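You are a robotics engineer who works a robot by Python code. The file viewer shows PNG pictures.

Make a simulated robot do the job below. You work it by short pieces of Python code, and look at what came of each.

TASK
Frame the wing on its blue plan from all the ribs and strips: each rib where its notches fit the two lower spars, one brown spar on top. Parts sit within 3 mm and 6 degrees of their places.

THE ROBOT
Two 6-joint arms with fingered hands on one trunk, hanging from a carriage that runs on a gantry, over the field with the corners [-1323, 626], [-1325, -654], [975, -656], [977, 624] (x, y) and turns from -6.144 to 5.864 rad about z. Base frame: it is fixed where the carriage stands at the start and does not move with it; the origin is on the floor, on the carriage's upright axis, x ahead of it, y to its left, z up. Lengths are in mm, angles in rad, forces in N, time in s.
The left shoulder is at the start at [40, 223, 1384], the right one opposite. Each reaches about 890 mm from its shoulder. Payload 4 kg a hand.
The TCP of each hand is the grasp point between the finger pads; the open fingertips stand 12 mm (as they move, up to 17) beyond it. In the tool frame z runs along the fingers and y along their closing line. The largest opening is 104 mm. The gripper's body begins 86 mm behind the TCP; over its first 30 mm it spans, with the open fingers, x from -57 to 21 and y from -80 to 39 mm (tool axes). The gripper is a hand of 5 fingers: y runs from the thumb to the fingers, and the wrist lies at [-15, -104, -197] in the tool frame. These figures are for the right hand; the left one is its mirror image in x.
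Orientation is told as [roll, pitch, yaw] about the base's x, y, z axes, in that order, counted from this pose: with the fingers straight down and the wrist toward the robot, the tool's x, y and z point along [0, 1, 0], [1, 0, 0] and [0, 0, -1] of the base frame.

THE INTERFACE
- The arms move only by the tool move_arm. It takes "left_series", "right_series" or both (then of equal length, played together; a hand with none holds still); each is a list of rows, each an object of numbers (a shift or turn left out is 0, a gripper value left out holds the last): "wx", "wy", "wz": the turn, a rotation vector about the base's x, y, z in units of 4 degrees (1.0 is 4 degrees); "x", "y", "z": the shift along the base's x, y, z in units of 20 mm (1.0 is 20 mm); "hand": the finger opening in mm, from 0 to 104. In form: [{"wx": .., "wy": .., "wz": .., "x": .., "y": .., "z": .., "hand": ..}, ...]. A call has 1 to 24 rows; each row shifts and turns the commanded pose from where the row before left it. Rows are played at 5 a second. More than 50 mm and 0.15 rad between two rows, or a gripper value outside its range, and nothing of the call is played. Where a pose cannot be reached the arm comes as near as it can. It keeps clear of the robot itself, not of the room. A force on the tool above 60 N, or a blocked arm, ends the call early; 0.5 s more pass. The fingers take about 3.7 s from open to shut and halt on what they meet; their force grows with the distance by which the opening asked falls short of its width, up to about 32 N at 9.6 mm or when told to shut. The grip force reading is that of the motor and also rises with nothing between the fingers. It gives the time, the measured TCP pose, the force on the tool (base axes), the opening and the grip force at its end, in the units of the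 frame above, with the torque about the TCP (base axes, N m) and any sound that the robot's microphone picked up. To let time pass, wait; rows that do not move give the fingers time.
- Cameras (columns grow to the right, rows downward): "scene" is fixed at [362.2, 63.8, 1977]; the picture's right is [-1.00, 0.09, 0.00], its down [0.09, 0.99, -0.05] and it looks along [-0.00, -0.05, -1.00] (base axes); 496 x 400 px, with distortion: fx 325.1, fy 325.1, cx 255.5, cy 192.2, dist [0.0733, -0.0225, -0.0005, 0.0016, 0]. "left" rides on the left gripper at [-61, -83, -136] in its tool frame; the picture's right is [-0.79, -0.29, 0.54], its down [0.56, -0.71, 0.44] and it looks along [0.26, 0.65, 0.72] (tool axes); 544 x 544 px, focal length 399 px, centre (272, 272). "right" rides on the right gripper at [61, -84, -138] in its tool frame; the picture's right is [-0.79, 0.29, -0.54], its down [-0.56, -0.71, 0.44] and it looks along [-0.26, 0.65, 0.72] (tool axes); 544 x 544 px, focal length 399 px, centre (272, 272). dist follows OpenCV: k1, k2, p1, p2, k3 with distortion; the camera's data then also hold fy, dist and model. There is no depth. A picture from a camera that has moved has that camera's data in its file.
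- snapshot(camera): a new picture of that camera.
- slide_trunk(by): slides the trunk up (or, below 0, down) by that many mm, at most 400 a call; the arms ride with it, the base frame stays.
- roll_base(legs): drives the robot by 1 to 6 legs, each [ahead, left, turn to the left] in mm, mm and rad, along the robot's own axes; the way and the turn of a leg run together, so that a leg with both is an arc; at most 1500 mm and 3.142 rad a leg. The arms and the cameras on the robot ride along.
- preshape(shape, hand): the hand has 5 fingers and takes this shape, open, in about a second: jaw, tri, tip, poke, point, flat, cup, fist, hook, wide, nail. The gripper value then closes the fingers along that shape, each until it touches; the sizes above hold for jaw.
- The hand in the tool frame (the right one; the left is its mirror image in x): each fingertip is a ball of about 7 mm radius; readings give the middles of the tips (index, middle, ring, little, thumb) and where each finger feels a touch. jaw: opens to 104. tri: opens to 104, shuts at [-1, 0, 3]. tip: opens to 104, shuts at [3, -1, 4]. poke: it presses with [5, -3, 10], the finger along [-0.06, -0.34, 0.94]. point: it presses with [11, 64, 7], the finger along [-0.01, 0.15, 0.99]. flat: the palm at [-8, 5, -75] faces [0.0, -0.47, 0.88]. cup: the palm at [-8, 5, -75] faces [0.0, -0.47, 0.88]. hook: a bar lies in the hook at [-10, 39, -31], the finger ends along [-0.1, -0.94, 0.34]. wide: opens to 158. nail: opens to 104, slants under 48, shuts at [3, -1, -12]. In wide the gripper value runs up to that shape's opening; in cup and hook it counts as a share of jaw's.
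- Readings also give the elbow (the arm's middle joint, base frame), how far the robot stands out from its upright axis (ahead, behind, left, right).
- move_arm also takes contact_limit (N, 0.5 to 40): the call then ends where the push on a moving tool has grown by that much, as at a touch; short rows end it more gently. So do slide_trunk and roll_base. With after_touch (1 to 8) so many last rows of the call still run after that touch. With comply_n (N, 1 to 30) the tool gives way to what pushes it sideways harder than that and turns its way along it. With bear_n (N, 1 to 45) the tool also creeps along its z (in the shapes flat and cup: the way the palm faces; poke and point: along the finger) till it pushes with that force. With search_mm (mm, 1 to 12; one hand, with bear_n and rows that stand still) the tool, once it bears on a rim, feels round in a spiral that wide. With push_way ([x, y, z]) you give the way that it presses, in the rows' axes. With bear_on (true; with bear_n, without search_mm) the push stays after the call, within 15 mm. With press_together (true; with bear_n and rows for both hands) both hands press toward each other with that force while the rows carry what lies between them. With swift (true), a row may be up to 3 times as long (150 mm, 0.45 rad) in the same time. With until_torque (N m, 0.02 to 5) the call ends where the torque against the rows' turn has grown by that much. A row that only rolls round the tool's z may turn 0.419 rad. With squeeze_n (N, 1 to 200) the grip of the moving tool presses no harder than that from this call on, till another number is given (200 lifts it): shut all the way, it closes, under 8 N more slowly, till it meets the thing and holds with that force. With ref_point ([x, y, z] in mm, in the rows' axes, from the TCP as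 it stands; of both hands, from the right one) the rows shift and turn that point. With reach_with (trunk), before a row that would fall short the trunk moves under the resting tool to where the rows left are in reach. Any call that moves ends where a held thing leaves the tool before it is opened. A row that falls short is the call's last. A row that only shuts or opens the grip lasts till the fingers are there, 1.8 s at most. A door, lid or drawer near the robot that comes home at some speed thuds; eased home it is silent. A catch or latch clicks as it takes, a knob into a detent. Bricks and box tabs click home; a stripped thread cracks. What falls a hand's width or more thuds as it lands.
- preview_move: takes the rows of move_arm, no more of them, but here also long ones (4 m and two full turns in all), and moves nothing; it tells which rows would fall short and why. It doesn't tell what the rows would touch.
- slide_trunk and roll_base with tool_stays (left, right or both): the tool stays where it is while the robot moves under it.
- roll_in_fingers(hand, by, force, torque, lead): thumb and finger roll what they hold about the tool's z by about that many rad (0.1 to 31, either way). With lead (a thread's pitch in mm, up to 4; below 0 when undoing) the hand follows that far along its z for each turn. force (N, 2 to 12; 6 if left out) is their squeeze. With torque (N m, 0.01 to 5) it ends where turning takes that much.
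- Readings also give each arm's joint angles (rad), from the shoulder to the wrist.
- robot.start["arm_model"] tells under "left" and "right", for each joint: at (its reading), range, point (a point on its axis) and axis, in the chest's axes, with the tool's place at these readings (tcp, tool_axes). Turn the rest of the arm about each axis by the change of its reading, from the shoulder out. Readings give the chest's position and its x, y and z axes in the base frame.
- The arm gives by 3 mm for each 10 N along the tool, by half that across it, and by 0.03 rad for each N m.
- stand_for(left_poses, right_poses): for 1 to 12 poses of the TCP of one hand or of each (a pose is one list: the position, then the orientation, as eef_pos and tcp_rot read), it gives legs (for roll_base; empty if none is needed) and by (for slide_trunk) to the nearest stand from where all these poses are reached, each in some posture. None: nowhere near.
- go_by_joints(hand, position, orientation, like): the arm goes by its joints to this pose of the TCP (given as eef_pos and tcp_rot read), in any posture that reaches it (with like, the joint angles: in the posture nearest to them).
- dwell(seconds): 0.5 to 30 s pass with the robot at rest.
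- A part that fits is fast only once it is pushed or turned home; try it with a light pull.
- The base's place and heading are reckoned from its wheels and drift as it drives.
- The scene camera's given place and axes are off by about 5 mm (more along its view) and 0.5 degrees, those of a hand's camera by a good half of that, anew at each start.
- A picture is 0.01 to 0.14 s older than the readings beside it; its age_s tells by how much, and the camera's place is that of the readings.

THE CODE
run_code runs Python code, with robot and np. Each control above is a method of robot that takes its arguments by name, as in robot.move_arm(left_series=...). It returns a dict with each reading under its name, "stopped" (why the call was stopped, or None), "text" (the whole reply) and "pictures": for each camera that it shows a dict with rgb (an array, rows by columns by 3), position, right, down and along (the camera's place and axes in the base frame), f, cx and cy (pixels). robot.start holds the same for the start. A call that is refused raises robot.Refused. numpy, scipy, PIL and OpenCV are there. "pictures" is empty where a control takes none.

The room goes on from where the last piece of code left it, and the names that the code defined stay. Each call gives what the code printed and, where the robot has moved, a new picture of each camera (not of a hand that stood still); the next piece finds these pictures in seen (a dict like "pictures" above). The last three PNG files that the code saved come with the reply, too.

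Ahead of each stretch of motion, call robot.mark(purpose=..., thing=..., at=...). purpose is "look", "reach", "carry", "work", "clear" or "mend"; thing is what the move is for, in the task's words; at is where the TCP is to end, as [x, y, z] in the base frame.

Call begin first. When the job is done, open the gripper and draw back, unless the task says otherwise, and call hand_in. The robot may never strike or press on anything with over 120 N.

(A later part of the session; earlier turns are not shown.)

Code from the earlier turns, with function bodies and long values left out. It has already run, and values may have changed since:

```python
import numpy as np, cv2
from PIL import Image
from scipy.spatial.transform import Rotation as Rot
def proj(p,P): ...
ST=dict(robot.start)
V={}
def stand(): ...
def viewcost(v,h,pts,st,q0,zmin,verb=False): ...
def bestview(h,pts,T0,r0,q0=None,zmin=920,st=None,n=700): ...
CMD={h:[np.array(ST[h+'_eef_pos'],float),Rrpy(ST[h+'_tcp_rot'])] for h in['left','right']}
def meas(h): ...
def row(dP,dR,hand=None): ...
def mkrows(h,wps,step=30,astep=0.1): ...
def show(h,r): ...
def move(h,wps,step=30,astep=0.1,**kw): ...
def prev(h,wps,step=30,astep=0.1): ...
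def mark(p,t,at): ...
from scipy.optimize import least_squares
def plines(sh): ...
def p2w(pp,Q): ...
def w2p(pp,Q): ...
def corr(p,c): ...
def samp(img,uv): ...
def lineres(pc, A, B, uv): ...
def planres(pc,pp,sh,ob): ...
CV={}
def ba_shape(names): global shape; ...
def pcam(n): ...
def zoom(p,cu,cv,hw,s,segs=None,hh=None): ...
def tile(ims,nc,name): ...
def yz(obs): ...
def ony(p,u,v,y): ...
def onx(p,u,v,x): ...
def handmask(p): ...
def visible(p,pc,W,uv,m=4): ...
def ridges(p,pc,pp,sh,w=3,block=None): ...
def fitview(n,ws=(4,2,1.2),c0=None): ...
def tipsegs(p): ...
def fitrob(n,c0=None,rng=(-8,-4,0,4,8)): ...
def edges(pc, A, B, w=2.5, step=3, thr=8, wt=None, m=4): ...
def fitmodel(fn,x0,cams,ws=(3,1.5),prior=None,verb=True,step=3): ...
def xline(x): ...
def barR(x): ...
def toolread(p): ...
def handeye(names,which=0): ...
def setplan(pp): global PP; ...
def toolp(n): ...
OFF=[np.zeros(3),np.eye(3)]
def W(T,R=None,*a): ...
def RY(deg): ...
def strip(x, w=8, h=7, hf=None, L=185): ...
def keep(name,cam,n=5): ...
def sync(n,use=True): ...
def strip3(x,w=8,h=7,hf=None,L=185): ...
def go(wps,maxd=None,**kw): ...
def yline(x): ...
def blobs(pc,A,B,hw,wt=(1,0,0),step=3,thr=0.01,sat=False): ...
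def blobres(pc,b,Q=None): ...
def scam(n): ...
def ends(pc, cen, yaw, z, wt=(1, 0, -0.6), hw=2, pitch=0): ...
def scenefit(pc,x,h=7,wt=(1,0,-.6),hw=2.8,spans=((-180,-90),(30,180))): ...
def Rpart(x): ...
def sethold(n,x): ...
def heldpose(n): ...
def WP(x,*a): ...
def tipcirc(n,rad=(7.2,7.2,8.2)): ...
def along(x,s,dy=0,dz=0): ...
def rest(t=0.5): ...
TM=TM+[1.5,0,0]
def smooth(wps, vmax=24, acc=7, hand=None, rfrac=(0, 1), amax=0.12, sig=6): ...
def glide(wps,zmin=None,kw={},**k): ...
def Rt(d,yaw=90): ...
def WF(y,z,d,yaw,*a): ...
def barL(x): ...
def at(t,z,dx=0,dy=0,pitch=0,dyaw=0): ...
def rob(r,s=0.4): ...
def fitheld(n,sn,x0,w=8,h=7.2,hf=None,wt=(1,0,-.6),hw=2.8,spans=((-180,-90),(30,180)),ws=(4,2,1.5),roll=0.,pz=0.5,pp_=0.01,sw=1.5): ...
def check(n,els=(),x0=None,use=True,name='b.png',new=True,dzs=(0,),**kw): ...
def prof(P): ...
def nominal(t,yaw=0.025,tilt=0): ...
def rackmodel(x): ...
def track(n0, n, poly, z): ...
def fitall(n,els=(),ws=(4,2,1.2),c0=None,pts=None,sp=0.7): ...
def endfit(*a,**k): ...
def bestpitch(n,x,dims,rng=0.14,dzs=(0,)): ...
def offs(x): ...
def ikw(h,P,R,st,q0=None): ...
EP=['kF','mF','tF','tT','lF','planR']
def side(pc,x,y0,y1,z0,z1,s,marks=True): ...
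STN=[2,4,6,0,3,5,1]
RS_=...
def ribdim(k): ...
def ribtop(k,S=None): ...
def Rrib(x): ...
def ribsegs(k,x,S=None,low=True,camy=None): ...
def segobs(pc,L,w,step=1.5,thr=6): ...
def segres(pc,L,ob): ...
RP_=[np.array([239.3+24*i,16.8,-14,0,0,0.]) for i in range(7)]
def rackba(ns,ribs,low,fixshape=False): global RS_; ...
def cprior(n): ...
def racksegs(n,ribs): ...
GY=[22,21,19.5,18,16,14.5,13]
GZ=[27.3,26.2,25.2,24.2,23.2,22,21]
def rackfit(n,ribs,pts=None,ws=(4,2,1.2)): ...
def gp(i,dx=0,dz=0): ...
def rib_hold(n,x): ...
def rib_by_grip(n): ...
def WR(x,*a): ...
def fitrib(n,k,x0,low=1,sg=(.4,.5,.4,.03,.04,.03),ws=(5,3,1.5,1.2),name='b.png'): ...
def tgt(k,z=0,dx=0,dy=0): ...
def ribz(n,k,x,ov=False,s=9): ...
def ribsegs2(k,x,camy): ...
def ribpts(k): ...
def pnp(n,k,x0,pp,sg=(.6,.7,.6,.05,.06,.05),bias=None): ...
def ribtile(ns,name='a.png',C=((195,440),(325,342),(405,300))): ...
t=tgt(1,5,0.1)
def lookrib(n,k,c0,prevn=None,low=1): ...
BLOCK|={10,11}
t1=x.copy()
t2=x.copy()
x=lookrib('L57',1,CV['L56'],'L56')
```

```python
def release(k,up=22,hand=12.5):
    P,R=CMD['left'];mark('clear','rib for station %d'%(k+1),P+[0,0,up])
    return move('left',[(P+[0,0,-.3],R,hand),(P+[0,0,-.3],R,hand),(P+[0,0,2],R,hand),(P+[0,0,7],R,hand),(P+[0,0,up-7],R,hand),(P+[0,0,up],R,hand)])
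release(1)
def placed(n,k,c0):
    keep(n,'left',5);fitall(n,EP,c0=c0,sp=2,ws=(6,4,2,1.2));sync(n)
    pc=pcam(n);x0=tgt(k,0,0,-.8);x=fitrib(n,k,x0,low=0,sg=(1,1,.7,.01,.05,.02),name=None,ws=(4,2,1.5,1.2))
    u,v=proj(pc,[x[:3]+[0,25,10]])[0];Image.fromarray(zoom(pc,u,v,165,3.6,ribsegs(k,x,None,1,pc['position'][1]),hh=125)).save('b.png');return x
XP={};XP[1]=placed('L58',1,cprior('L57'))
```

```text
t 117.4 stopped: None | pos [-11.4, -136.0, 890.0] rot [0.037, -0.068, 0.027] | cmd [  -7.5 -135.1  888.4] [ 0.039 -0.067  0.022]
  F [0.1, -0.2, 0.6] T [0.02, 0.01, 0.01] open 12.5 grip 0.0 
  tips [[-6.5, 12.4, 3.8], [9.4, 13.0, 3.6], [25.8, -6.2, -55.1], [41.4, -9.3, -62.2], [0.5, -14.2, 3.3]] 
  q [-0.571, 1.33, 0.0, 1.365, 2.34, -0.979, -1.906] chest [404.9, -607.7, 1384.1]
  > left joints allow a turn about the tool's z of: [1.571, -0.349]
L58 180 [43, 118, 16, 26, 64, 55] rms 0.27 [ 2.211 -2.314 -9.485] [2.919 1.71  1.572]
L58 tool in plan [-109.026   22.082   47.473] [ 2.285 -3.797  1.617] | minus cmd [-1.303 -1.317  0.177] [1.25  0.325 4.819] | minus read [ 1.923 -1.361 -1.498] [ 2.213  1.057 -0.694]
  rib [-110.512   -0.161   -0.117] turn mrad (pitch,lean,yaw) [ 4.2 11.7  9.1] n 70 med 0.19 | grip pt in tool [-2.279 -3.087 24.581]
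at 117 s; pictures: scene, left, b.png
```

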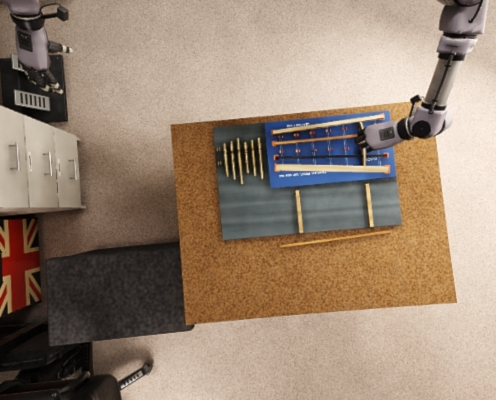

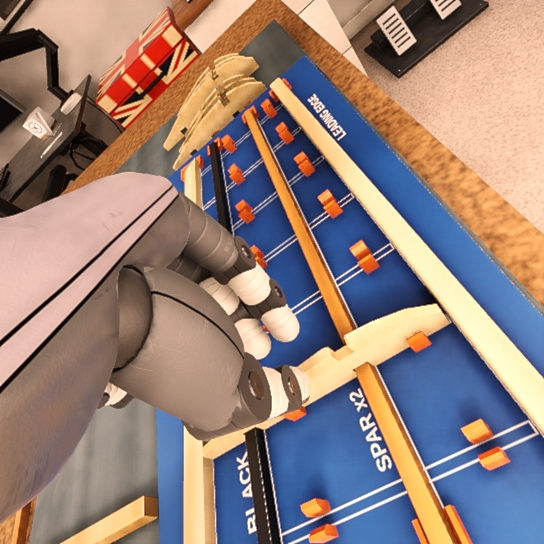

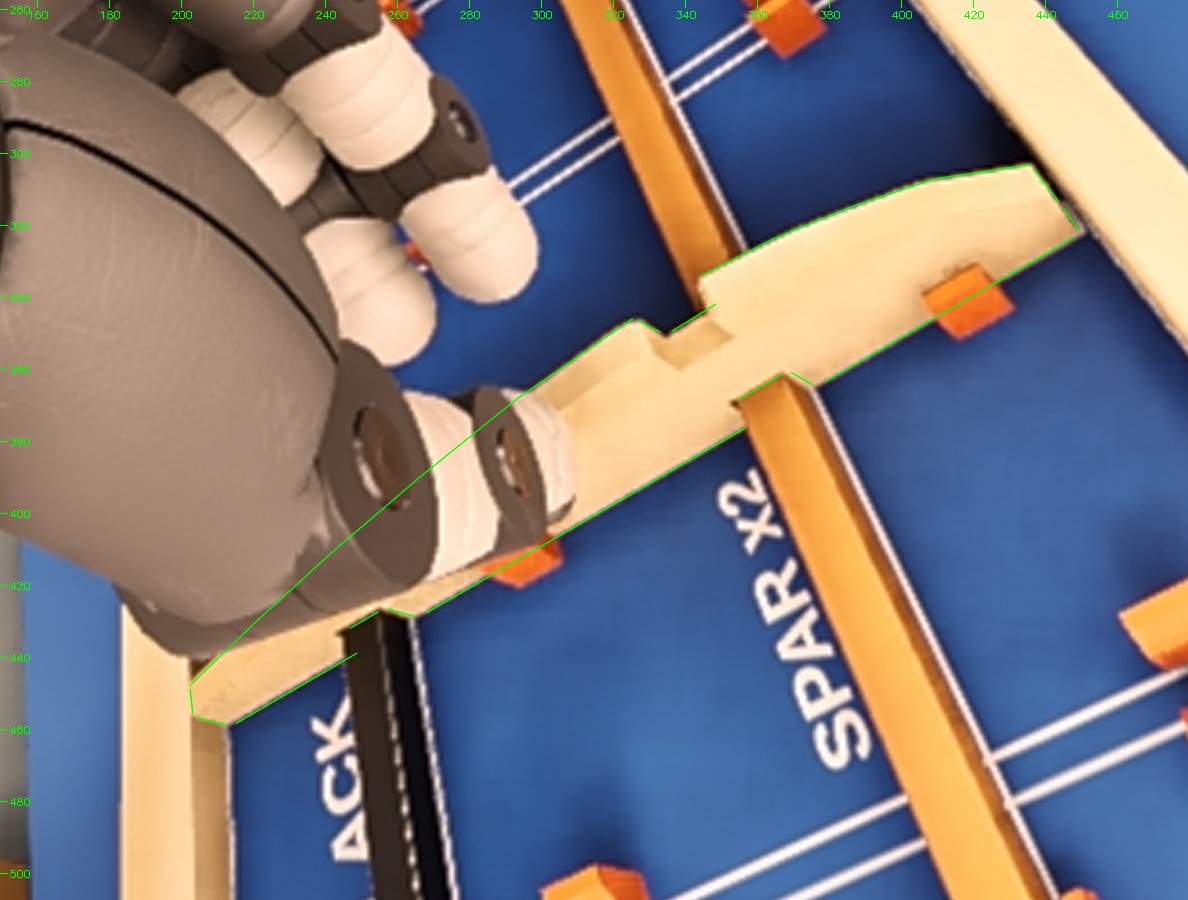

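```python
for k in range(7):
    N,T=ribtop(k,RS_);T=np.array(T);print(k,[round(float(np.interp(y,T[:,0],T[:,1])),1) for y in(8,13,18,23,28,33,40)],GY[k],GZ[k])
pc=pcam('L58');T,R=toolp('L58')
tc=dict(pc);tc['position']=TM.copy()
for a in('right','down','along'):tc[a]=R.T@pc[a]
Image.fromarray(zoom(tc,275,400,50,11)).save('a.png')
```

```text
0 [31.6, 31.2, 30.8, 30.4, 29.8, 28.8, 27.5] 22 27.3
1 [30.3, 29.9, 29.5, 29.1, 28.4, 27.4, 26.1] 21 26.2
2 [29.0, 28.6, 28.2, 27.8, 26.9, 26.0, 24.6] 19.5 25.2
3 [27.7, 27.3, 26.9, 26.5, 25.5, 24.6, 23.2] 18 24.2
4 [26.4, 26.0, 25.6, 25.0, 24.1, 23.1, 21.7] 16 23.2
5 [25.1, 24.7, 24.3, 23.6, 22.6, 21.7, 20.1] 14.5 22
6 [23.9, 23.4, 23.0, 22.2, 21.2, 20.2, 18.6] 13 21
at 117 s; pictures: a.png
```

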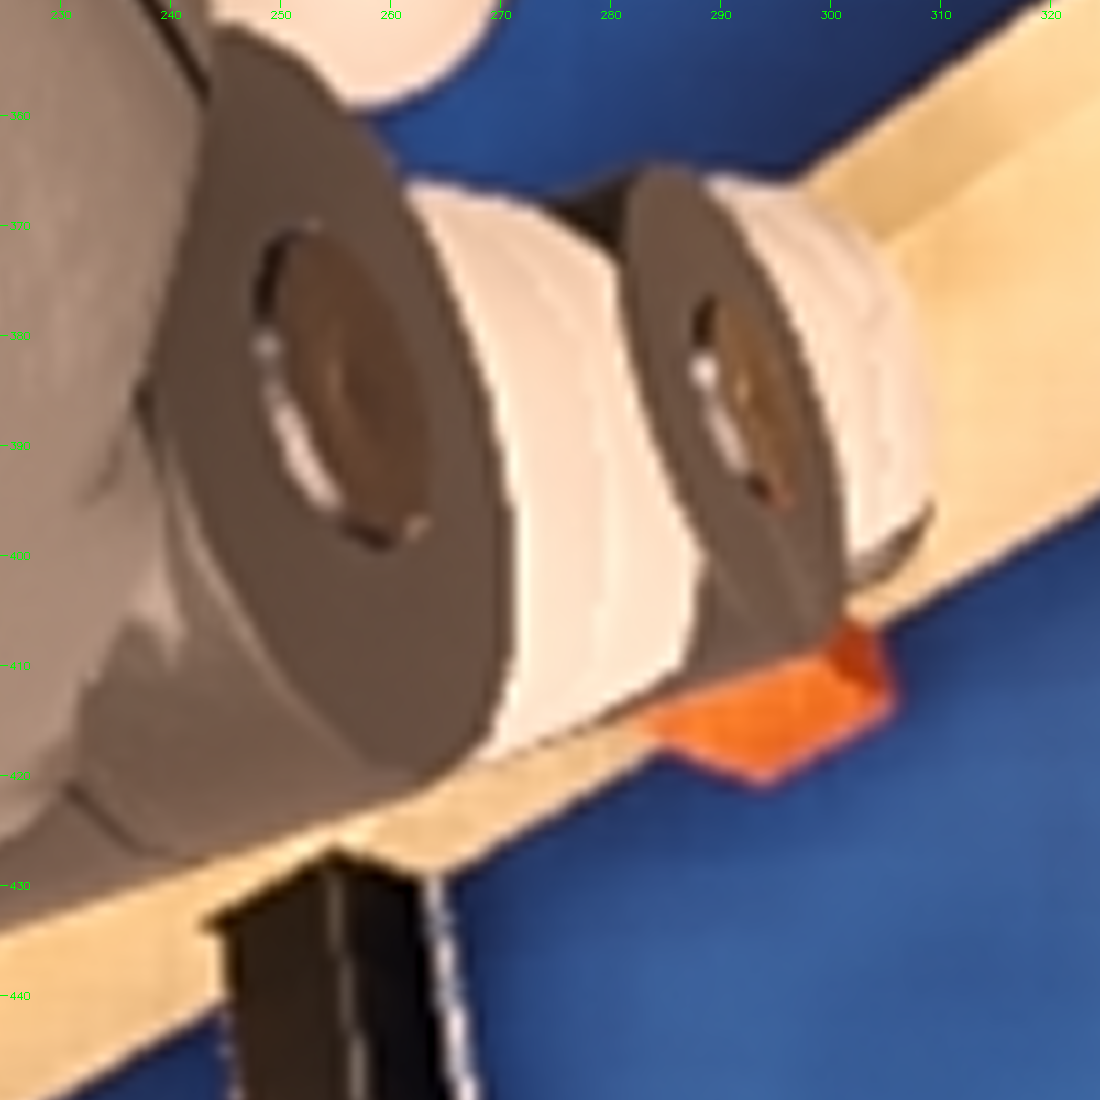

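```python
for xx in(-7,-9,-11,-13):
    print(xx,'distal joint',onx(tc,291,386,xx),'ends',onx(tc,284,364.5,xx),onx(tc,298,408,xx),'| next',onx(tc,254.5,386.5,xx),onx(tc,245,352,xx),onx(tc,264,420,xx))
print(proj(tc,[[0.5,-14.2,3.3]]),onx(tc,309,395,0.5),onx(tc,309,395,-3))
```

```text
-7 distal joint [ -7.    -22.886 -12.158] ends [ -7.    -13.037 -11.443] [ -7.    -32.145 -12.969] | next [ -7.    -30.441 -39.949] [ -7.    -17.057 -39.526] [ -7.    -41.817 -40.146]
-9 distal joint [ -9.    -25.213 -16.795] ends [ -9.    -15.71  -16.105] [ -9.    -34.147 -17.577] | next [ -9.    -32.502 -43.611] [ -9.    -19.588 -43.202] [ -9.    -43.479 -43.801]
-11 distal joint [-11.    -27.54  -21.431] ends [-11.    -18.382 -20.766] [-11.    -36.149 -22.185] | next [-11.    -34.564 -47.272] [-11.    -22.119 -46.878] [-11.    -45.142 -47.455]
-13 distal joint [-13.    -29.866 -26.068] ends [-13.    -21.054 -25.428] [-13.    -38.151 -26.793] | next [-13.    -36.626 -50.933] [-13.    -24.651 -50.554] [-13.    -46.804 -51.11 ]
[[288.749 385.021]] [  0.5   -14.55   21.333] [ -3.    -18.601  12.346]
at 117 s; pictures: none, as the robot has not moved
```

```python
GZ[3]=26.3;GZ[4]=24.7;GZ[5]=23.5;GZ[6]=22.3;RR=RY(-0.3)
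DX={5:4.0,4:4.4,3:1.8,2:4.0,1:4.0,0:1.8}
def tohover(i,n):
    k=STN[i];OFF[:]=[np.array([-.6,-.5,0.]),Rot.from_rotvec([.001,.001,-.005]).as_matrix()]
    mark('reach','rib for station %d'%(k+1),W(gp(i,DX[i]))[0])
    a=gp(i,-25,0);a[2]=48
    glide([W(a,RR),W(gp(i,1.5,19),RR)],hand=9,vmax=45,acc=8,zmin=26)
    keep(n,'left',5);rackfit(n,list(range(max(0,i-3),i+1)));sync(n)
    pc=pcam(n);Image.fromarray(zoom(pc,330,400,165,3.6,np.concatenate([ribsegs(STN[j],RP_[j],None,2,pc['position'][1]) for j in range(max(0,i-2),i+1)]),hh=125)).save('b.png')
    print('want',gp(i,1.5,19))
tohover(5,'L59')
```

```text
16 rows [[-102.8, 23.0, 47.3], [41.2, 25.6, 47.5], [261.2, 29.5, 47.9], [360.4, 30.8, 28.5]]
t 120.9 stopped: None | pos [456.5, -127.8, 873.1] rot [0.0, -0.005, -0.004] | cmd [ 461.2 -127.9  869.6] [-0.001 -0.001 -0.002]
  F [0.9, 0.5, -0.3] T [-0.02, 0.02, -0.02] open 11.1 grip 0.1 
  tips [[-6.8, 12.1, 3.5], [9.6, 11.1, 3.0], [26.1, -7.7, -54.9], [41.4, -9.3, -62.2], [0.5, -11.7, 2.3]] 
  q [0.138, -0.087, 0.0, 1.707, 0.503, -1.562, -1.094] chest [404.9, -607.6, 1384.1]
  > left joints allow a turn about the tool's z of: [0.873, -0.349]
L59 205 med 0.14 [ 0.991 -1.113 -0.742  0.879 -0.168 -0.27 ]
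L59 tool in plan [359.376  31.323  29.169] [-0.131 -0.116 -0.08 ] | minus cmd [-1.599 -0.018  0.697] [-1.297 -1.029 -1.161] | minus read [ 2.702 -1.201 -2.001] [-2.405  1.254 -0.427]
want [360.375  30.841  28.473]
at 121 s; pictures: scene, left, b.png
```

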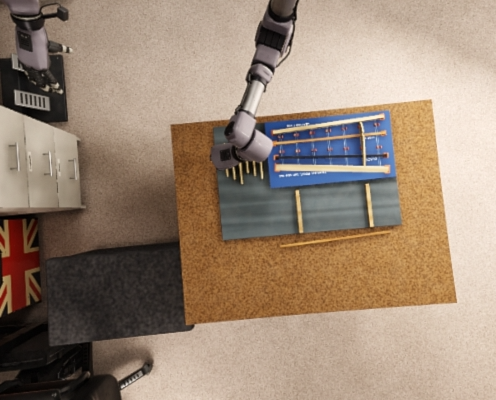

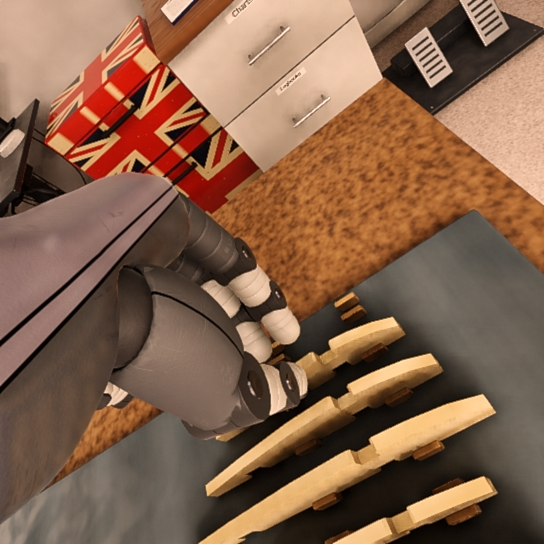

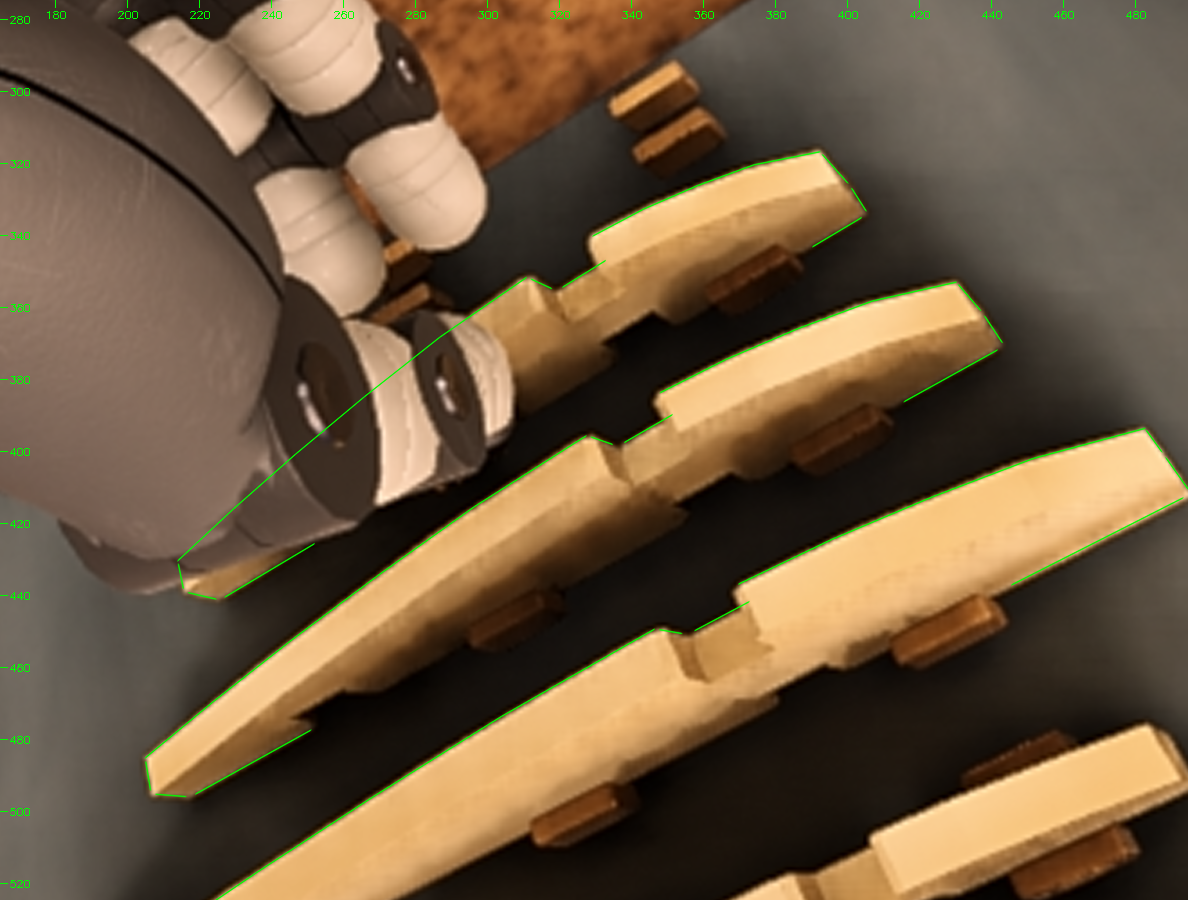

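```python
def descend(i,n):
    k=STN[i];c=-12.45-ST['left_fingertips'][4][1];c=float(np.clip(c,-.8,.8))*0.8
    go([W(gp(i,1.9+c,13),RR,None,7),W(gp(i,min(2.1,DX[i])+c,5),RR,None,4.5),W(gp(i,DX[i]+c,0),RR,None,3)],maxd=25)
    if n:
        keep(n,'left',5);ribs=list(range(max(0,i-4),i-1))
        rackfit(n,ribs);sync(n)
        for j in(i-1,i):
            print(j,RP_[j][:3]);fitrib(n,STN[j],RP_[j],low=2,sg=(1,.3,.3,.01,.05,.03),name=None)
        pc=pcam(n);Image.fromarray(zoom(pc,330,380,165,3.6,np.concatenate([ribsegs(STN[j],RP_[j],None,2,pc['position'][1]) for j in range(max(0,i-2),i+1)]),hh=125)).save('b.png')
descend(5,'L60')
```

```text
to plan [361.8  30.9  21.8] delta [ 0.8 -0.5 -6.7]
  to plan [362.   30.9  13.8] delta [ 0.2 -0.  -8. ]
  to plan [363.9  30.9   8.8] delta [ 1.9 -0.  -5. ]
t 122.2 stopped: None | pos [459.7, -129.1, 852.4] rot [0.0, -0.005, -0.004] | cmd [ 464.1 -128.4  849.9] [ 0.001  0.001 -0.006]
  F [0.1, 0.0, -0.8] T [-0.02, -0.03, 0.02] open 11.1 grip 0.1 
  tips [[-6.8, 12.1, 3.5], [9.6, 11.1, 3.0], [26.1, -7.7, -54.9], [41.4, -9.3, -62.2], [0.5, -11.7, 2.3]] 
  q [0.134, -0.091, 0.0, 1.648, 0.501, -1.504, -1.126] chest [404.9, -607.7, 1384.1]
  > left joints allow a turn about the tool's z of: [1.222, -0.349]
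L60 99 med 0.18 [ 0.999  0.118 -0.687  0.111 -0.1   -0.825]
L60 tool in plan [361.581  29.725   8.934] [-0.049 -0.163 -0.011] | minus cmd [-2.293 -1.135  0.159] [-2.153 -3.879  3.88 ] | minus read [ 1.727 -0.982 -2.09 ] [-1.78   1.096  0.567]
4 [335.021  16.357 -14.027]
  rib [335.133  16.549 -14.071] turn mrad (pitch,lean,yaw) [  2.9 -28.6   2.6] n 114 med 0.09 | grip pt in tool [  4.753 -27.149   0.082]
5 [358.875  16.341 -14.027]
  rib [359.379  16.441 -14.003] turn mrad (pitch,lean,yaw) [ 0.5 -7.  -9. ] n 43 med 0.14 | grip pt in tool [ 1.209 -2.221  2.923]
at 122 s; pictures: scene, left, b.png
```

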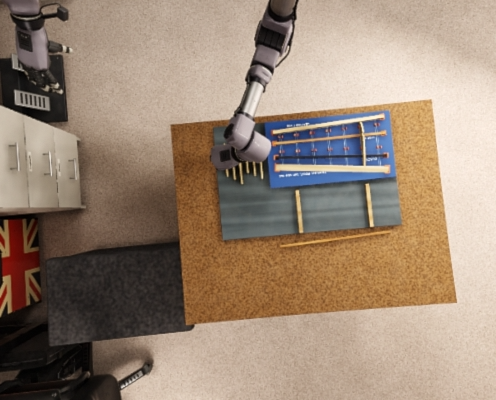

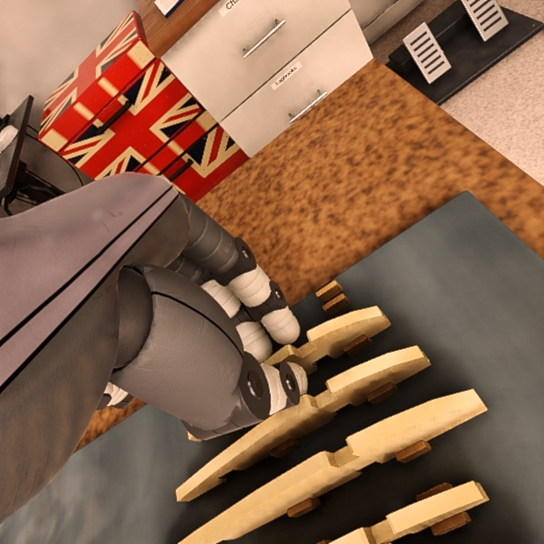

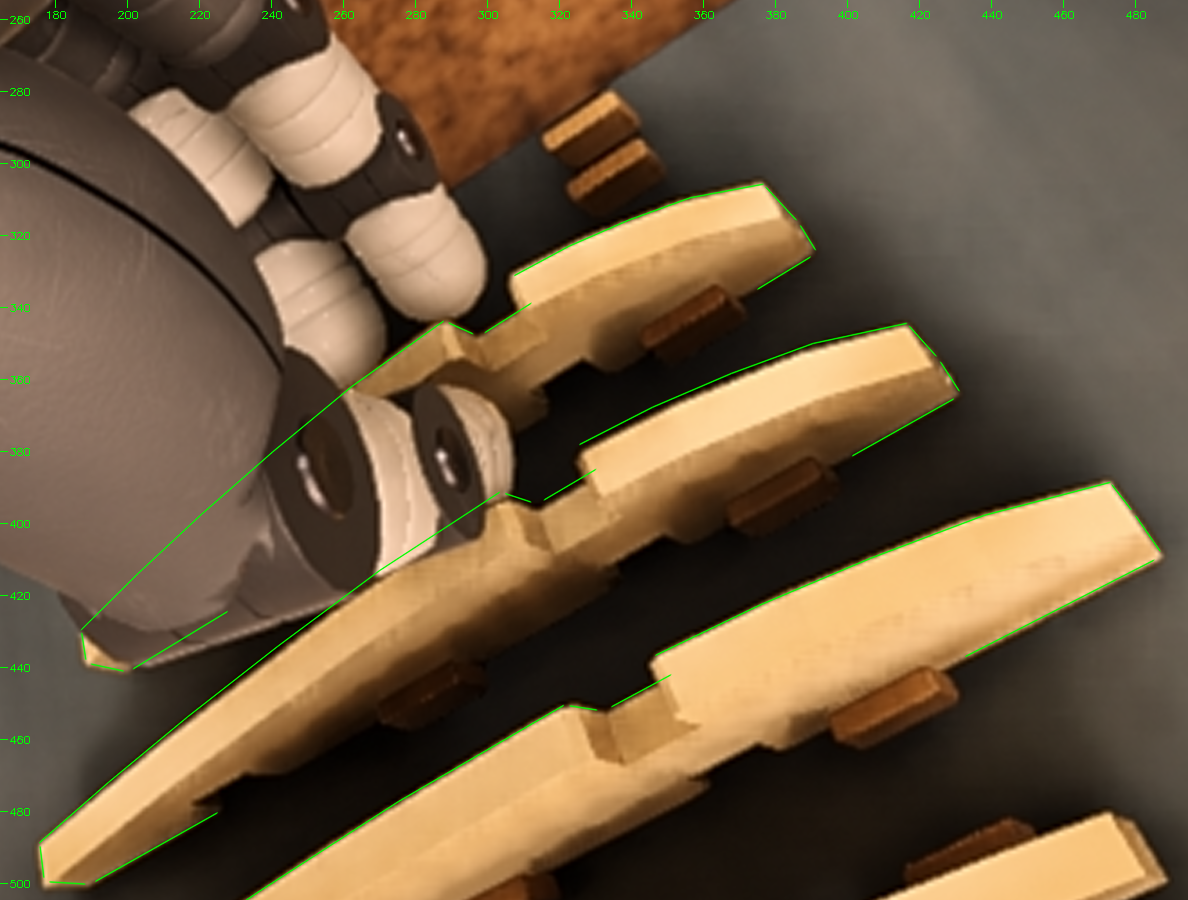

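```python
def closerib(i,n,adj=(0,0,0)):
    k=STN[i];P,R=CMD['left'];P=P+adj
    move('left',[(P,R,1.2)]*3,squeeze_n=8)
    keep(n,'left',5)
    if i>=2: rackfit(n,list(range(max(0,i-4),i)))
    else: fitall(n,EP,c0=cprior(n),sp=2,ws=(6,4,2,1.2))
    sync(n);x=fitrib(n,k,RP_[i]+[0,0,0,0,.03,0],low=2,sg=(1,.3,.3,.01,.05,.03));rib_hold(n,x);return x
x=closerib(5,'L61',(0.3,1.0,0.2))
```

```text
t 123.3 stopped: None | pos [458.7, -128.0, 852.9] rot [0.0, -0.005, -0.004] | cmd [ 464.4 -127.4  850.1] [ 0.001  0.001 -0.006]
  F [-0.8, -0.4, -0.9] T [0.0, -0.04, -0.04] open 2.8 grip 8.1 
  tips [[-6.3, 6.9, 4.4], [9.7, 7.3, 4.2], [26.0, -8.0, -57.4], [42.3, -9.0, -62.8], [0.0, -9.0, 2.3]] 
  q [0.136, -0.089, 0.0, 1.644, 0.503, -1.504, -1.126] chest [404.9, -607.7, 1384.1]
  > left_mean force: [-0.29, 0.07, 0.32]
  > left_touch: [[-6.0, 2.4, 4.4], [10.4, 2.0, 3.3], -, -, [0.6, -2.9, 2.9]]
  > right_mean force: [0.09, -0.19, -0.13]
  > left joints allow a turn about the tool's z of: [1.222, -0.349]
L61 154 med 0.14 [ 0.512 -0.504 -1.032  0.323 -0.188 -0.971]
L61 tool in plan [361.798  30.775   8.782] [ 0.023 -0.086 -0.058] | minus cmd [-2.375 -1.085 -0.193] [-0.905 -2.53   3.066] | minus read [ 2.529 -1.036 -2.017] [-1.202  1.646  0.178]
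  rib [359.187  16.504 -13.983] turn mrad (pitch,lean,yaw) [ 3.  60.9 -1.1] n 45 med 0.23 | grip pt in tool [ 0.165 -1.38   2.757]
at 123 s; pictures: scene, left, b.png
```

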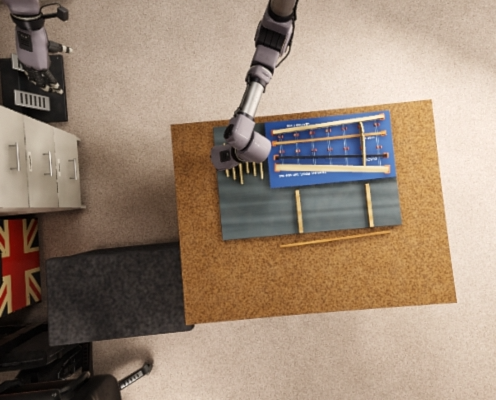

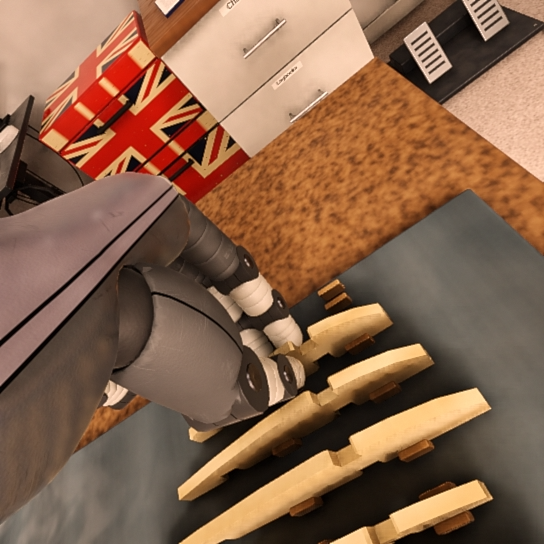

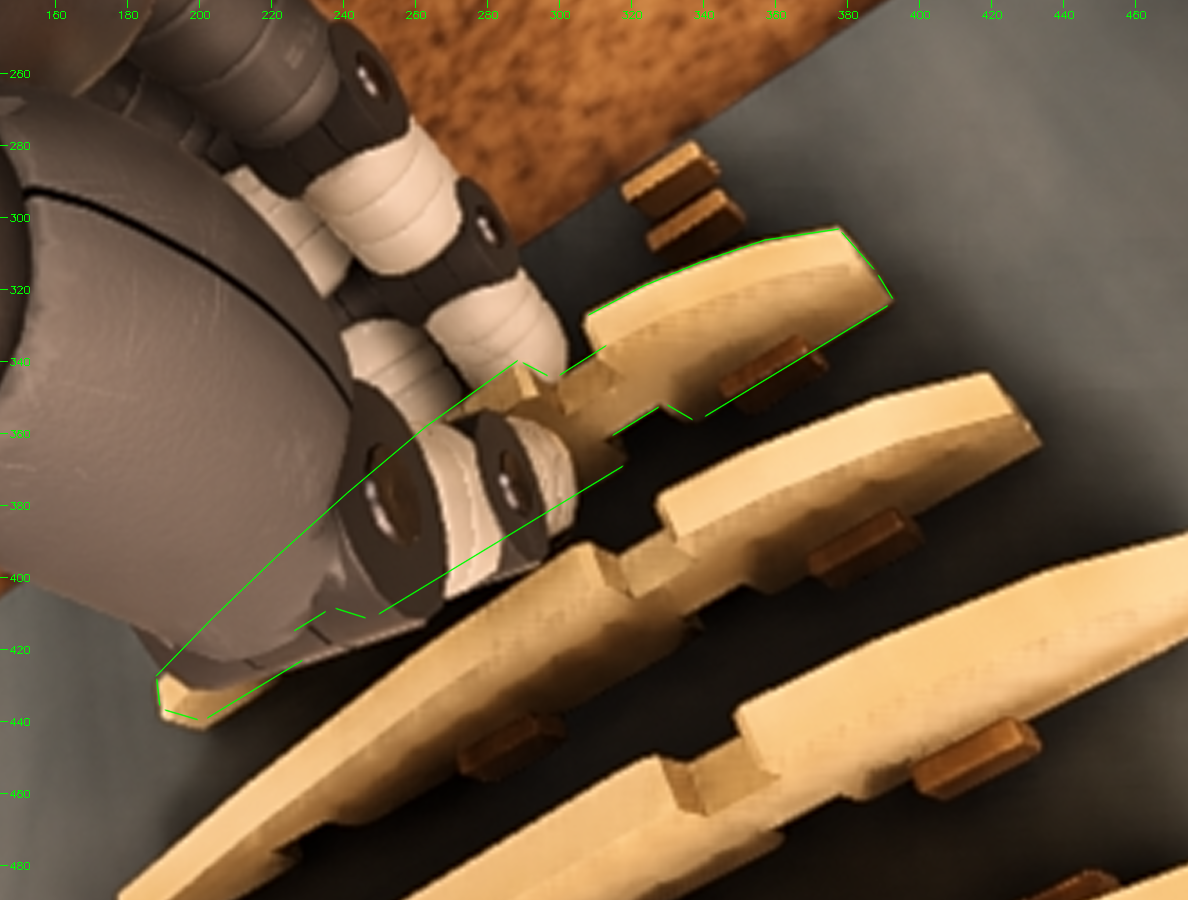

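```python
THUMB=np.array([(0,170),(150,170),(205,260),(232,305),(241,340),(252,349),(258,355),(276,352),(288,354),(300,360),(306,375),(305,389),(297,397),(266,412),(240,421),(222,426),(205,430),(192,427),(181,414),(140,398),(0,410)],np.float32)
_hm=handmask
def handmask(p): return THUMB if p.get('tight') else _hm(p)
TMK=cv2.dilate(cv2.fillPoly(np.zeros((544,544),np.uint8),[THUMB.astype(np.int32)],1),np.ones((5,5),np.uint8))
def ribmodel(k,low,cy):
    z=np.zeros(6);return np.concatenate([ribsegs(k,z,None,low,cy),ribsegs2(k,z,cy)])
def fitrib2(n,k,x0,low=1,sg=(.5,.5,.5,.04,.04,.04),name='b.png',search=True):
    pc=dict(pcam(n));pc['tight']=1;G=np.array([0,GY[k],GZ[k]-3.5]);v0=np.r_[x0[:3]+Rrib(x0)@G,x0[3:]];cy=pc['position'][1]-x0[1]
    M=ribmodel(k,low,cy)
    def X(v): return np.r_[v[:3]-Rrib(v)@G,v[3:]]
    def Lw(v): return (M-G)@Rrib(v).T+v[:3]
    img=pc['rgb'].astype(np.float32);gb=cv2.GaussianBlur(img,(0,0),1.0);gx=cv2.Sobel(gb,-1,1,0)/8;gy=cv2.Sobel(gb,-1,0,1)/8
    Q=[];D=[]
    for A,B in M:
        m=max(2,int(np.linalg.norm(B-A)));Q+=list(A+(B-A)*np.linspace(.1,.9,m)[:,None]);D+=[(B-A)/np.linalg.norm(B-A)]*m
    Q=np.array(Q);D=np.array(D);wq=np.where(Q[:,1]>40,2.,1.)*np.where(np.abs(D[:,1])<.5,2,1)
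    def score(v):
        R=Rrib(v);P=(Q-G)@R.T+v[:3];uv=proj(pc,P);d=proj(pc,P+D@R.T*.1)-uv;d/=np.linalg.norm(d,axis=1)[:,None]
        ok=TMK[np.clip(uv[:,1].round().astype(int),0,543),np.clip(uv[:,0].round().astype(int),0,543)]==0
        u=uv.astype(np.float32)[None];g=cv2.remap(gx,u,None,1)[0]*d[:,1:2]-cv2.remap(gy,u,None,1)[0]*d[:,0:1];g=np.linalg.norm(g,axis=1)
        return (wq*ok*(g/(g+5)-.4)).sum()
    def refine(v,ws):
        for w in ws:
            o=[(i,edges(pc,A+(B-A)*.1,B-(B-A)*.1,w,1,3,None,2)) for i,(A,B) in enumerate(Lw(v))]
            ob=(np.concatenate([np.full(len(u),i) for i,u in o]).astype(int),np.vstack([u for i,u in o]))
            r=least_squares(lambda v:np.r_[rob(segres(pc,Lw(v),ob),w/3),(v-v0)/sg*.7],v,x_scale=sg);v=r.x
        return v,np.median(np.abs(r.fun)),len(ob[0])
    C=[v0]
    if search:
        S=[(score(v0+[0,0,0,a,b,c]),a,b,c) for a in np.arange(-.12,.121,.012) for b in(-.04,0,.04) for c in np.arange(-.08,.081,.01)];S.sort(reverse=True)
        for s in S[:60]:
            v=v0+[0,0,0,*s[1:]]
            if min(np.linalg.norm(v-c) for c in C)>.025 and len(C)<6:C.append(v)
    Rr=[refine(v,(3,2,1.2)) for v in C];sc=[score(r[0]) for r in Rr];v,med,nn=Rr[int(np.argmax(sc))]
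    x=X(v);T,R=toolp(n)
    print('  rib',x[:3],'mrad (pitch,lean,yaw)',(x[3:]*1e3).round(1),'n',nn,'med',med.round(2),'| grip pt in tool',R.T@(v[:3]-T),np.round(sc))
    if name:Image.fromarray(zoom(pc,310,365,165,3.6,Lw(v),hh=125)).save(name)
    return x
fitrib2('L54',1,np.array([-108.391,-0.638,18.063,-0.005,-0.002,0.007]),name=None)
fitrib2('L55',1,np.array([-110.885,0.437,13.771,0.007,0.015,0.]),name=None)
x=fitrib2('L61',5,x,low=2,sg=(1,.3,.3,.01,.05,.03),search=False);rib_hold('L61',x)
```

```text
rib [-109.654   -1.79    19.482] mrad (pitch,lean,yaw) [-68.2  13.7 -42.6] n 217 med 0.19 | grip pt in tool [-0.148 -1.929  2.688] [144. 144. 144. 144. 144. 144.]
  rib [-110.726    0.19    13.948] mrad (pitch,lean,yaw) [ 6.  -3.7  3.6] n 207 med 0.19 | grip pt in tool [-0.31  -1.818  2.934] [149. 149. 149. 149. 149. 149.]
  rib [358.835  16.538 -13.93 ] mrad (pitch,lean,yaw) [ 3.6 60.1  9.9] n 109 med 0.23 | grip pt in tool [ 0.193 -1.907  2.689] [88.]
at 123 s; pictures: b.png
```

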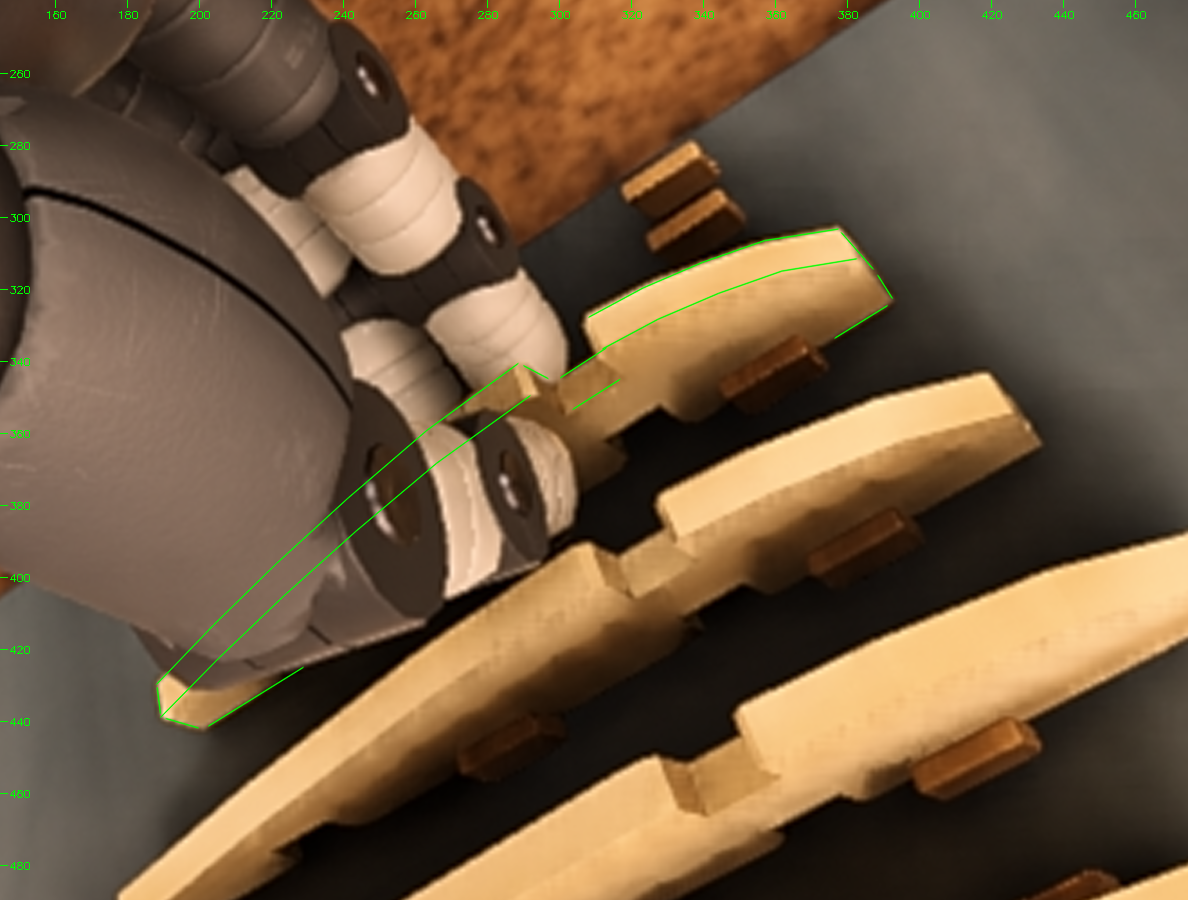

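```python
def tgt(k,z=0,dx=0,dy=0): xk=(k-3)*55;return np.array([xk+dx,-0.2+0.002*xk+dy,z,0,0,0],float)
def ribtile(ns,k,name='a.png'):
    C=((195+3*k,438),(325-3*k,342),(413-8*k,300+2*k));tile([zoom(pcam(n),u,v,34,7) for n in ns for (u,v) in C],3,name)
def lookrib(n,k,c0=None,prevn=None,low=1,**kw):
    keep(n,'left',5);fitall(n,EP,c0=cprior(n) if c0 is None else c0,sp=2,ws=(6,4,2,1.2));sync(n);x0=rib_by_grip(n);print('  by grip',x0[:3],(x0[3:]*1e3).round(1))
    x=fitrib2(n,k,x0,low=low,**kw)
    if prevn:ribtile([prevn,n],k)
    return x
def carry(k,x,n,zc=27,zh=18,vmax=30):
    mark('carry','rib for station %d'%(k+1),WR(tgt(k))[0])
    x1=x.copy();x1[2]=zc;t=tgt(k,zh);t[4]=.015
    wps=[WR(x1),WR(tgt(k,zc,0 if zc>30 else 25)),WR(t)]
    glide(wps,vmax=vmax,acc=4,rfrac=(.2,1),zmin=5)
    BLOCK.update({8+2*k,9+2*k})
    return lookrib(n,k)
prev('left',[WR(x+[0,0,41,0,0,0]),WR(tgt(5,27),None,45),WR(tgt(5))])
x=carry(5,x,'L62')
```

```text
9 rows: every row is in reach
left fingertips at the last pose, as now bent (base frame): [[219.0, -151.0, 864.0], [218.0, -135.0, 864.0], [201.0, -118.0, 924.0], [198.0, -102.0, 929.0], [202.0, -144.0, 864.0]]
  17 rows [[361.8, 30.8, 11.5], [327.1, 28.2, 49.7], [163.6, 16.3, 49.8], [112.1, 14.3, 40.8]]
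t 127.1 stopped: None | pos [212.0, -144.1, 885.7] rot [-0.004, -0.044, -0.01] | cmd [ 214.6 -143.5  882.1] [-0.002 -0.044 -0.015]
  F [-0.6, 0.4, 0.0] T [0.04, 0.02, 0.0] open 1.8 grip 8.4 
  tips [[-6.3, 6.9, 4.4], [9.7, 7.3, 4.2], [26.3, -5.8, -66.3], [42.8, -8.3, -70.1], [-0.2, -7.5, 2.0]] 
  q [-0.286, 0.819, 0.0, 1.902, 1.375, -1.14, -1.08] chest [404.9, -607.6, 1384.1]
  > left_touch: [[-6.6, 2.2, 2.9], [10.7, 2.1, 3.0], -, -, [-0.6, -1.9, 3.2]]
  > left joints allow a turn about the tool's z of: [0.873, -3.316]
L62 58 [14, 31, 14, 13, 52, 27] rms 0.34 [ 0.364 -3.544 -9.125] [0.992 4.973 1.636]
L62 tool in plan [113.698  13.898  42.401] [-0.122 -2.079 -0.535] | minus cmd [-0.755 -1.503  1.435] [0.096 7.759 4.539] | minus read [ 2.084 -1.342 -1.392] [ 0.938  5.624 -1.313]
  by grip [111.407  -0.379  19.637] [ 1.  25.3  1.5]
  rib [112.356  -0.724  20.014] mrad (pitch,lean,yaw) [-6.4  4.5 45.5] n 141 med 0.2 | grip pt in tool [-0.02  -2.004  2.409] [ 96. 112. 112. 112. 112. 112.]
at 127 s; pictures: scene, left, b.png
```

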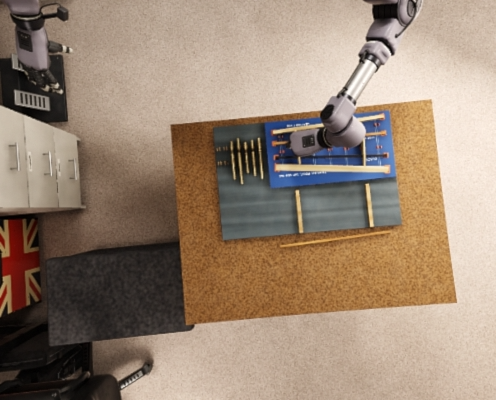

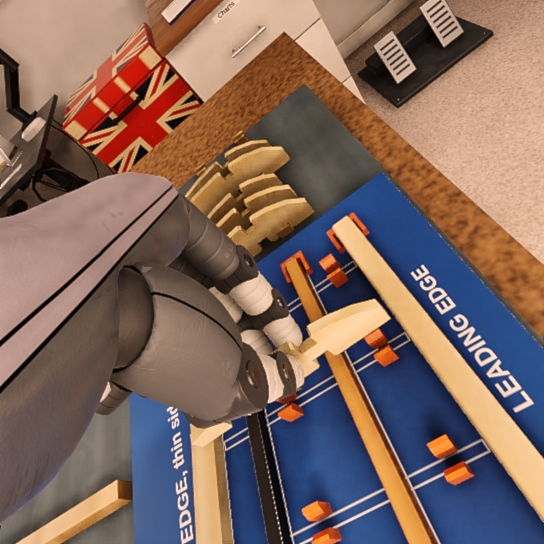

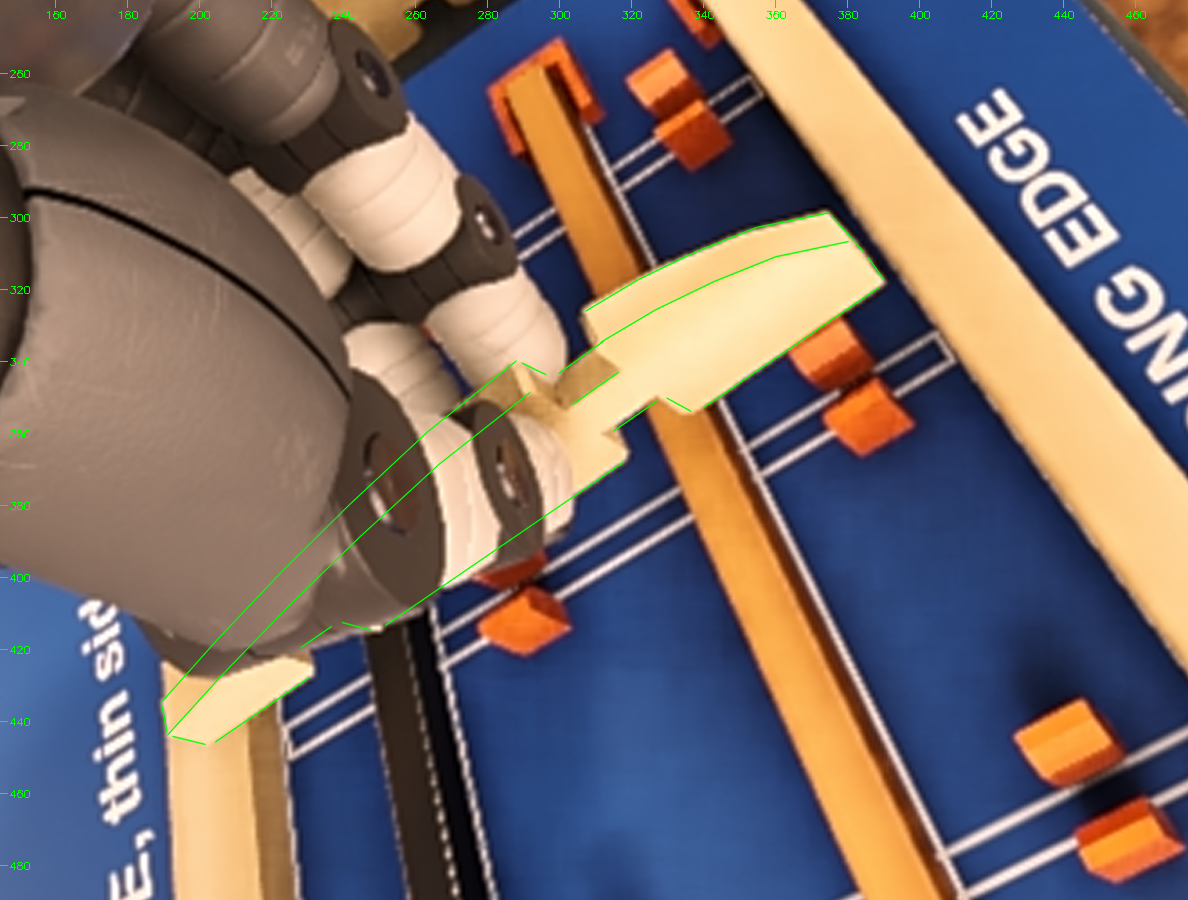

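```python
def relook(n,k,unblock=True,**kw):
    V[n]['block']=set(BLOCK)-({8+2*k,9+2*k} if unblock else set())
    fitall(n,EP,c0=cprior(n),sp=2,ws=(6,4,2,1.2));sync(n);x0=rib_by_grip(n);print('  by grip',x0[:3],(x0[3:]*1e3).round(1))
    return fitrib2(n,k,x0,**kw)
def lookrib(n,k,unblock=True,**kw):
    keep(n,'left',5);return relook(n,k,unblock,**kw)
x=relook('L62',5,name=None);rib_hold('L62',x)
assert abs(x[0]-112.3)<1.5 and abs(x[2]-20)<1.5
t=tgt(5,12);t[4]=x[4]
glide([WR(t)],vmax=3,acc=1.5)
x=lookrib('L63',5)
```

```text
L62 79 [14, 31, 14, 13, 52, 27] rms 0.36 [ 0.091 -2.626 -8.715] [3.194 5.184 0.885]
L62 tool in plan [113.728  14.479  41.933] [-0.193 -2.183 -0.577] | minus cmd [-0.724 -0.922  0.966] [-1.163  5.96   3.743] | minus read [ 2.115 -0.761 -1.861] [-0.317  3.821 -2.107]
  by grip [111.467   0.175  19.182] [-0.3 23.5  0.7]
  rib [112.415  -0.17   19.561] mrad (pitch,lean,yaw) [-7.7  2.7 44.7] n 141 med 0.2 | grip pt in tool [-0.02  -2.004  2.409] [ 96. 112. 112. 112. 112. 112.]
  5 rows [[113.5, 14.5, 40.9], [113.1, 14.5, 39.3], [112.3, 14.4, 35.8], [112.0, 14.4, 34.5]]
t 128.5 stopped: None | pos [208.6, -143.7, 878.0] rot [0.003, -0.044, -0.059] | cmd [ 212.9 -143.5  874.7] [ 0.006 -0.044 -0.06 ]
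  F [-0.9, 0.4, -0.2] T [0.0, 0.01, 0.03] open 1.8 grip 8.1 
  tips [[-6.3, 6.9, 4.4], [9.7, 7.3, 4.2], [26.3, -5.8, -66.3], [42.8, -8.3, -70.1], [-0.2, -7.5, 2.0]] 
  q [-0.267, 0.798, 0.0, 1.871, 1.382, -1.176, -1.15] chest [404.9, -607.7, 1384.1]
  > left_touch: [[-6.1, 2.1, 2.9], [9.7, 2.6, 3.4], -, -, [0.0, -3.9, 3.0]]
  > left joints allow a turn about the tool's z of: [0.873, -3.316]
L63 75 [13, 27, 15, 12, 49, 25] rms 0.37 [ 0.083 -2.051 -8.078] [3.114 5.381 0.544]
L63 tool in plan [112.047  14.023  34.78 ] [ 0.243 -2.304 -3.342] | minus cmd [-0.641 -1.322  1.263] [-1.34   3.611  0.531] | minus read [ 2.966 -1.006 -1.955] [-0.053  2.824 -1.62 ]
  by grip [110.09   -0.378  12.295] [-0.2  0.4 -3.2]
  rib [109.925  -0.303  12.521] mrad (pitch,lean,yaw) [-5.3  2.5 -6.1] n 143 med 0.21 | grip pt in tool [ 0.152 -2.089  2.255] [104. 104. 104. 104. 104. 104.]
at 128 s; pictures: scene, left, b.png
```

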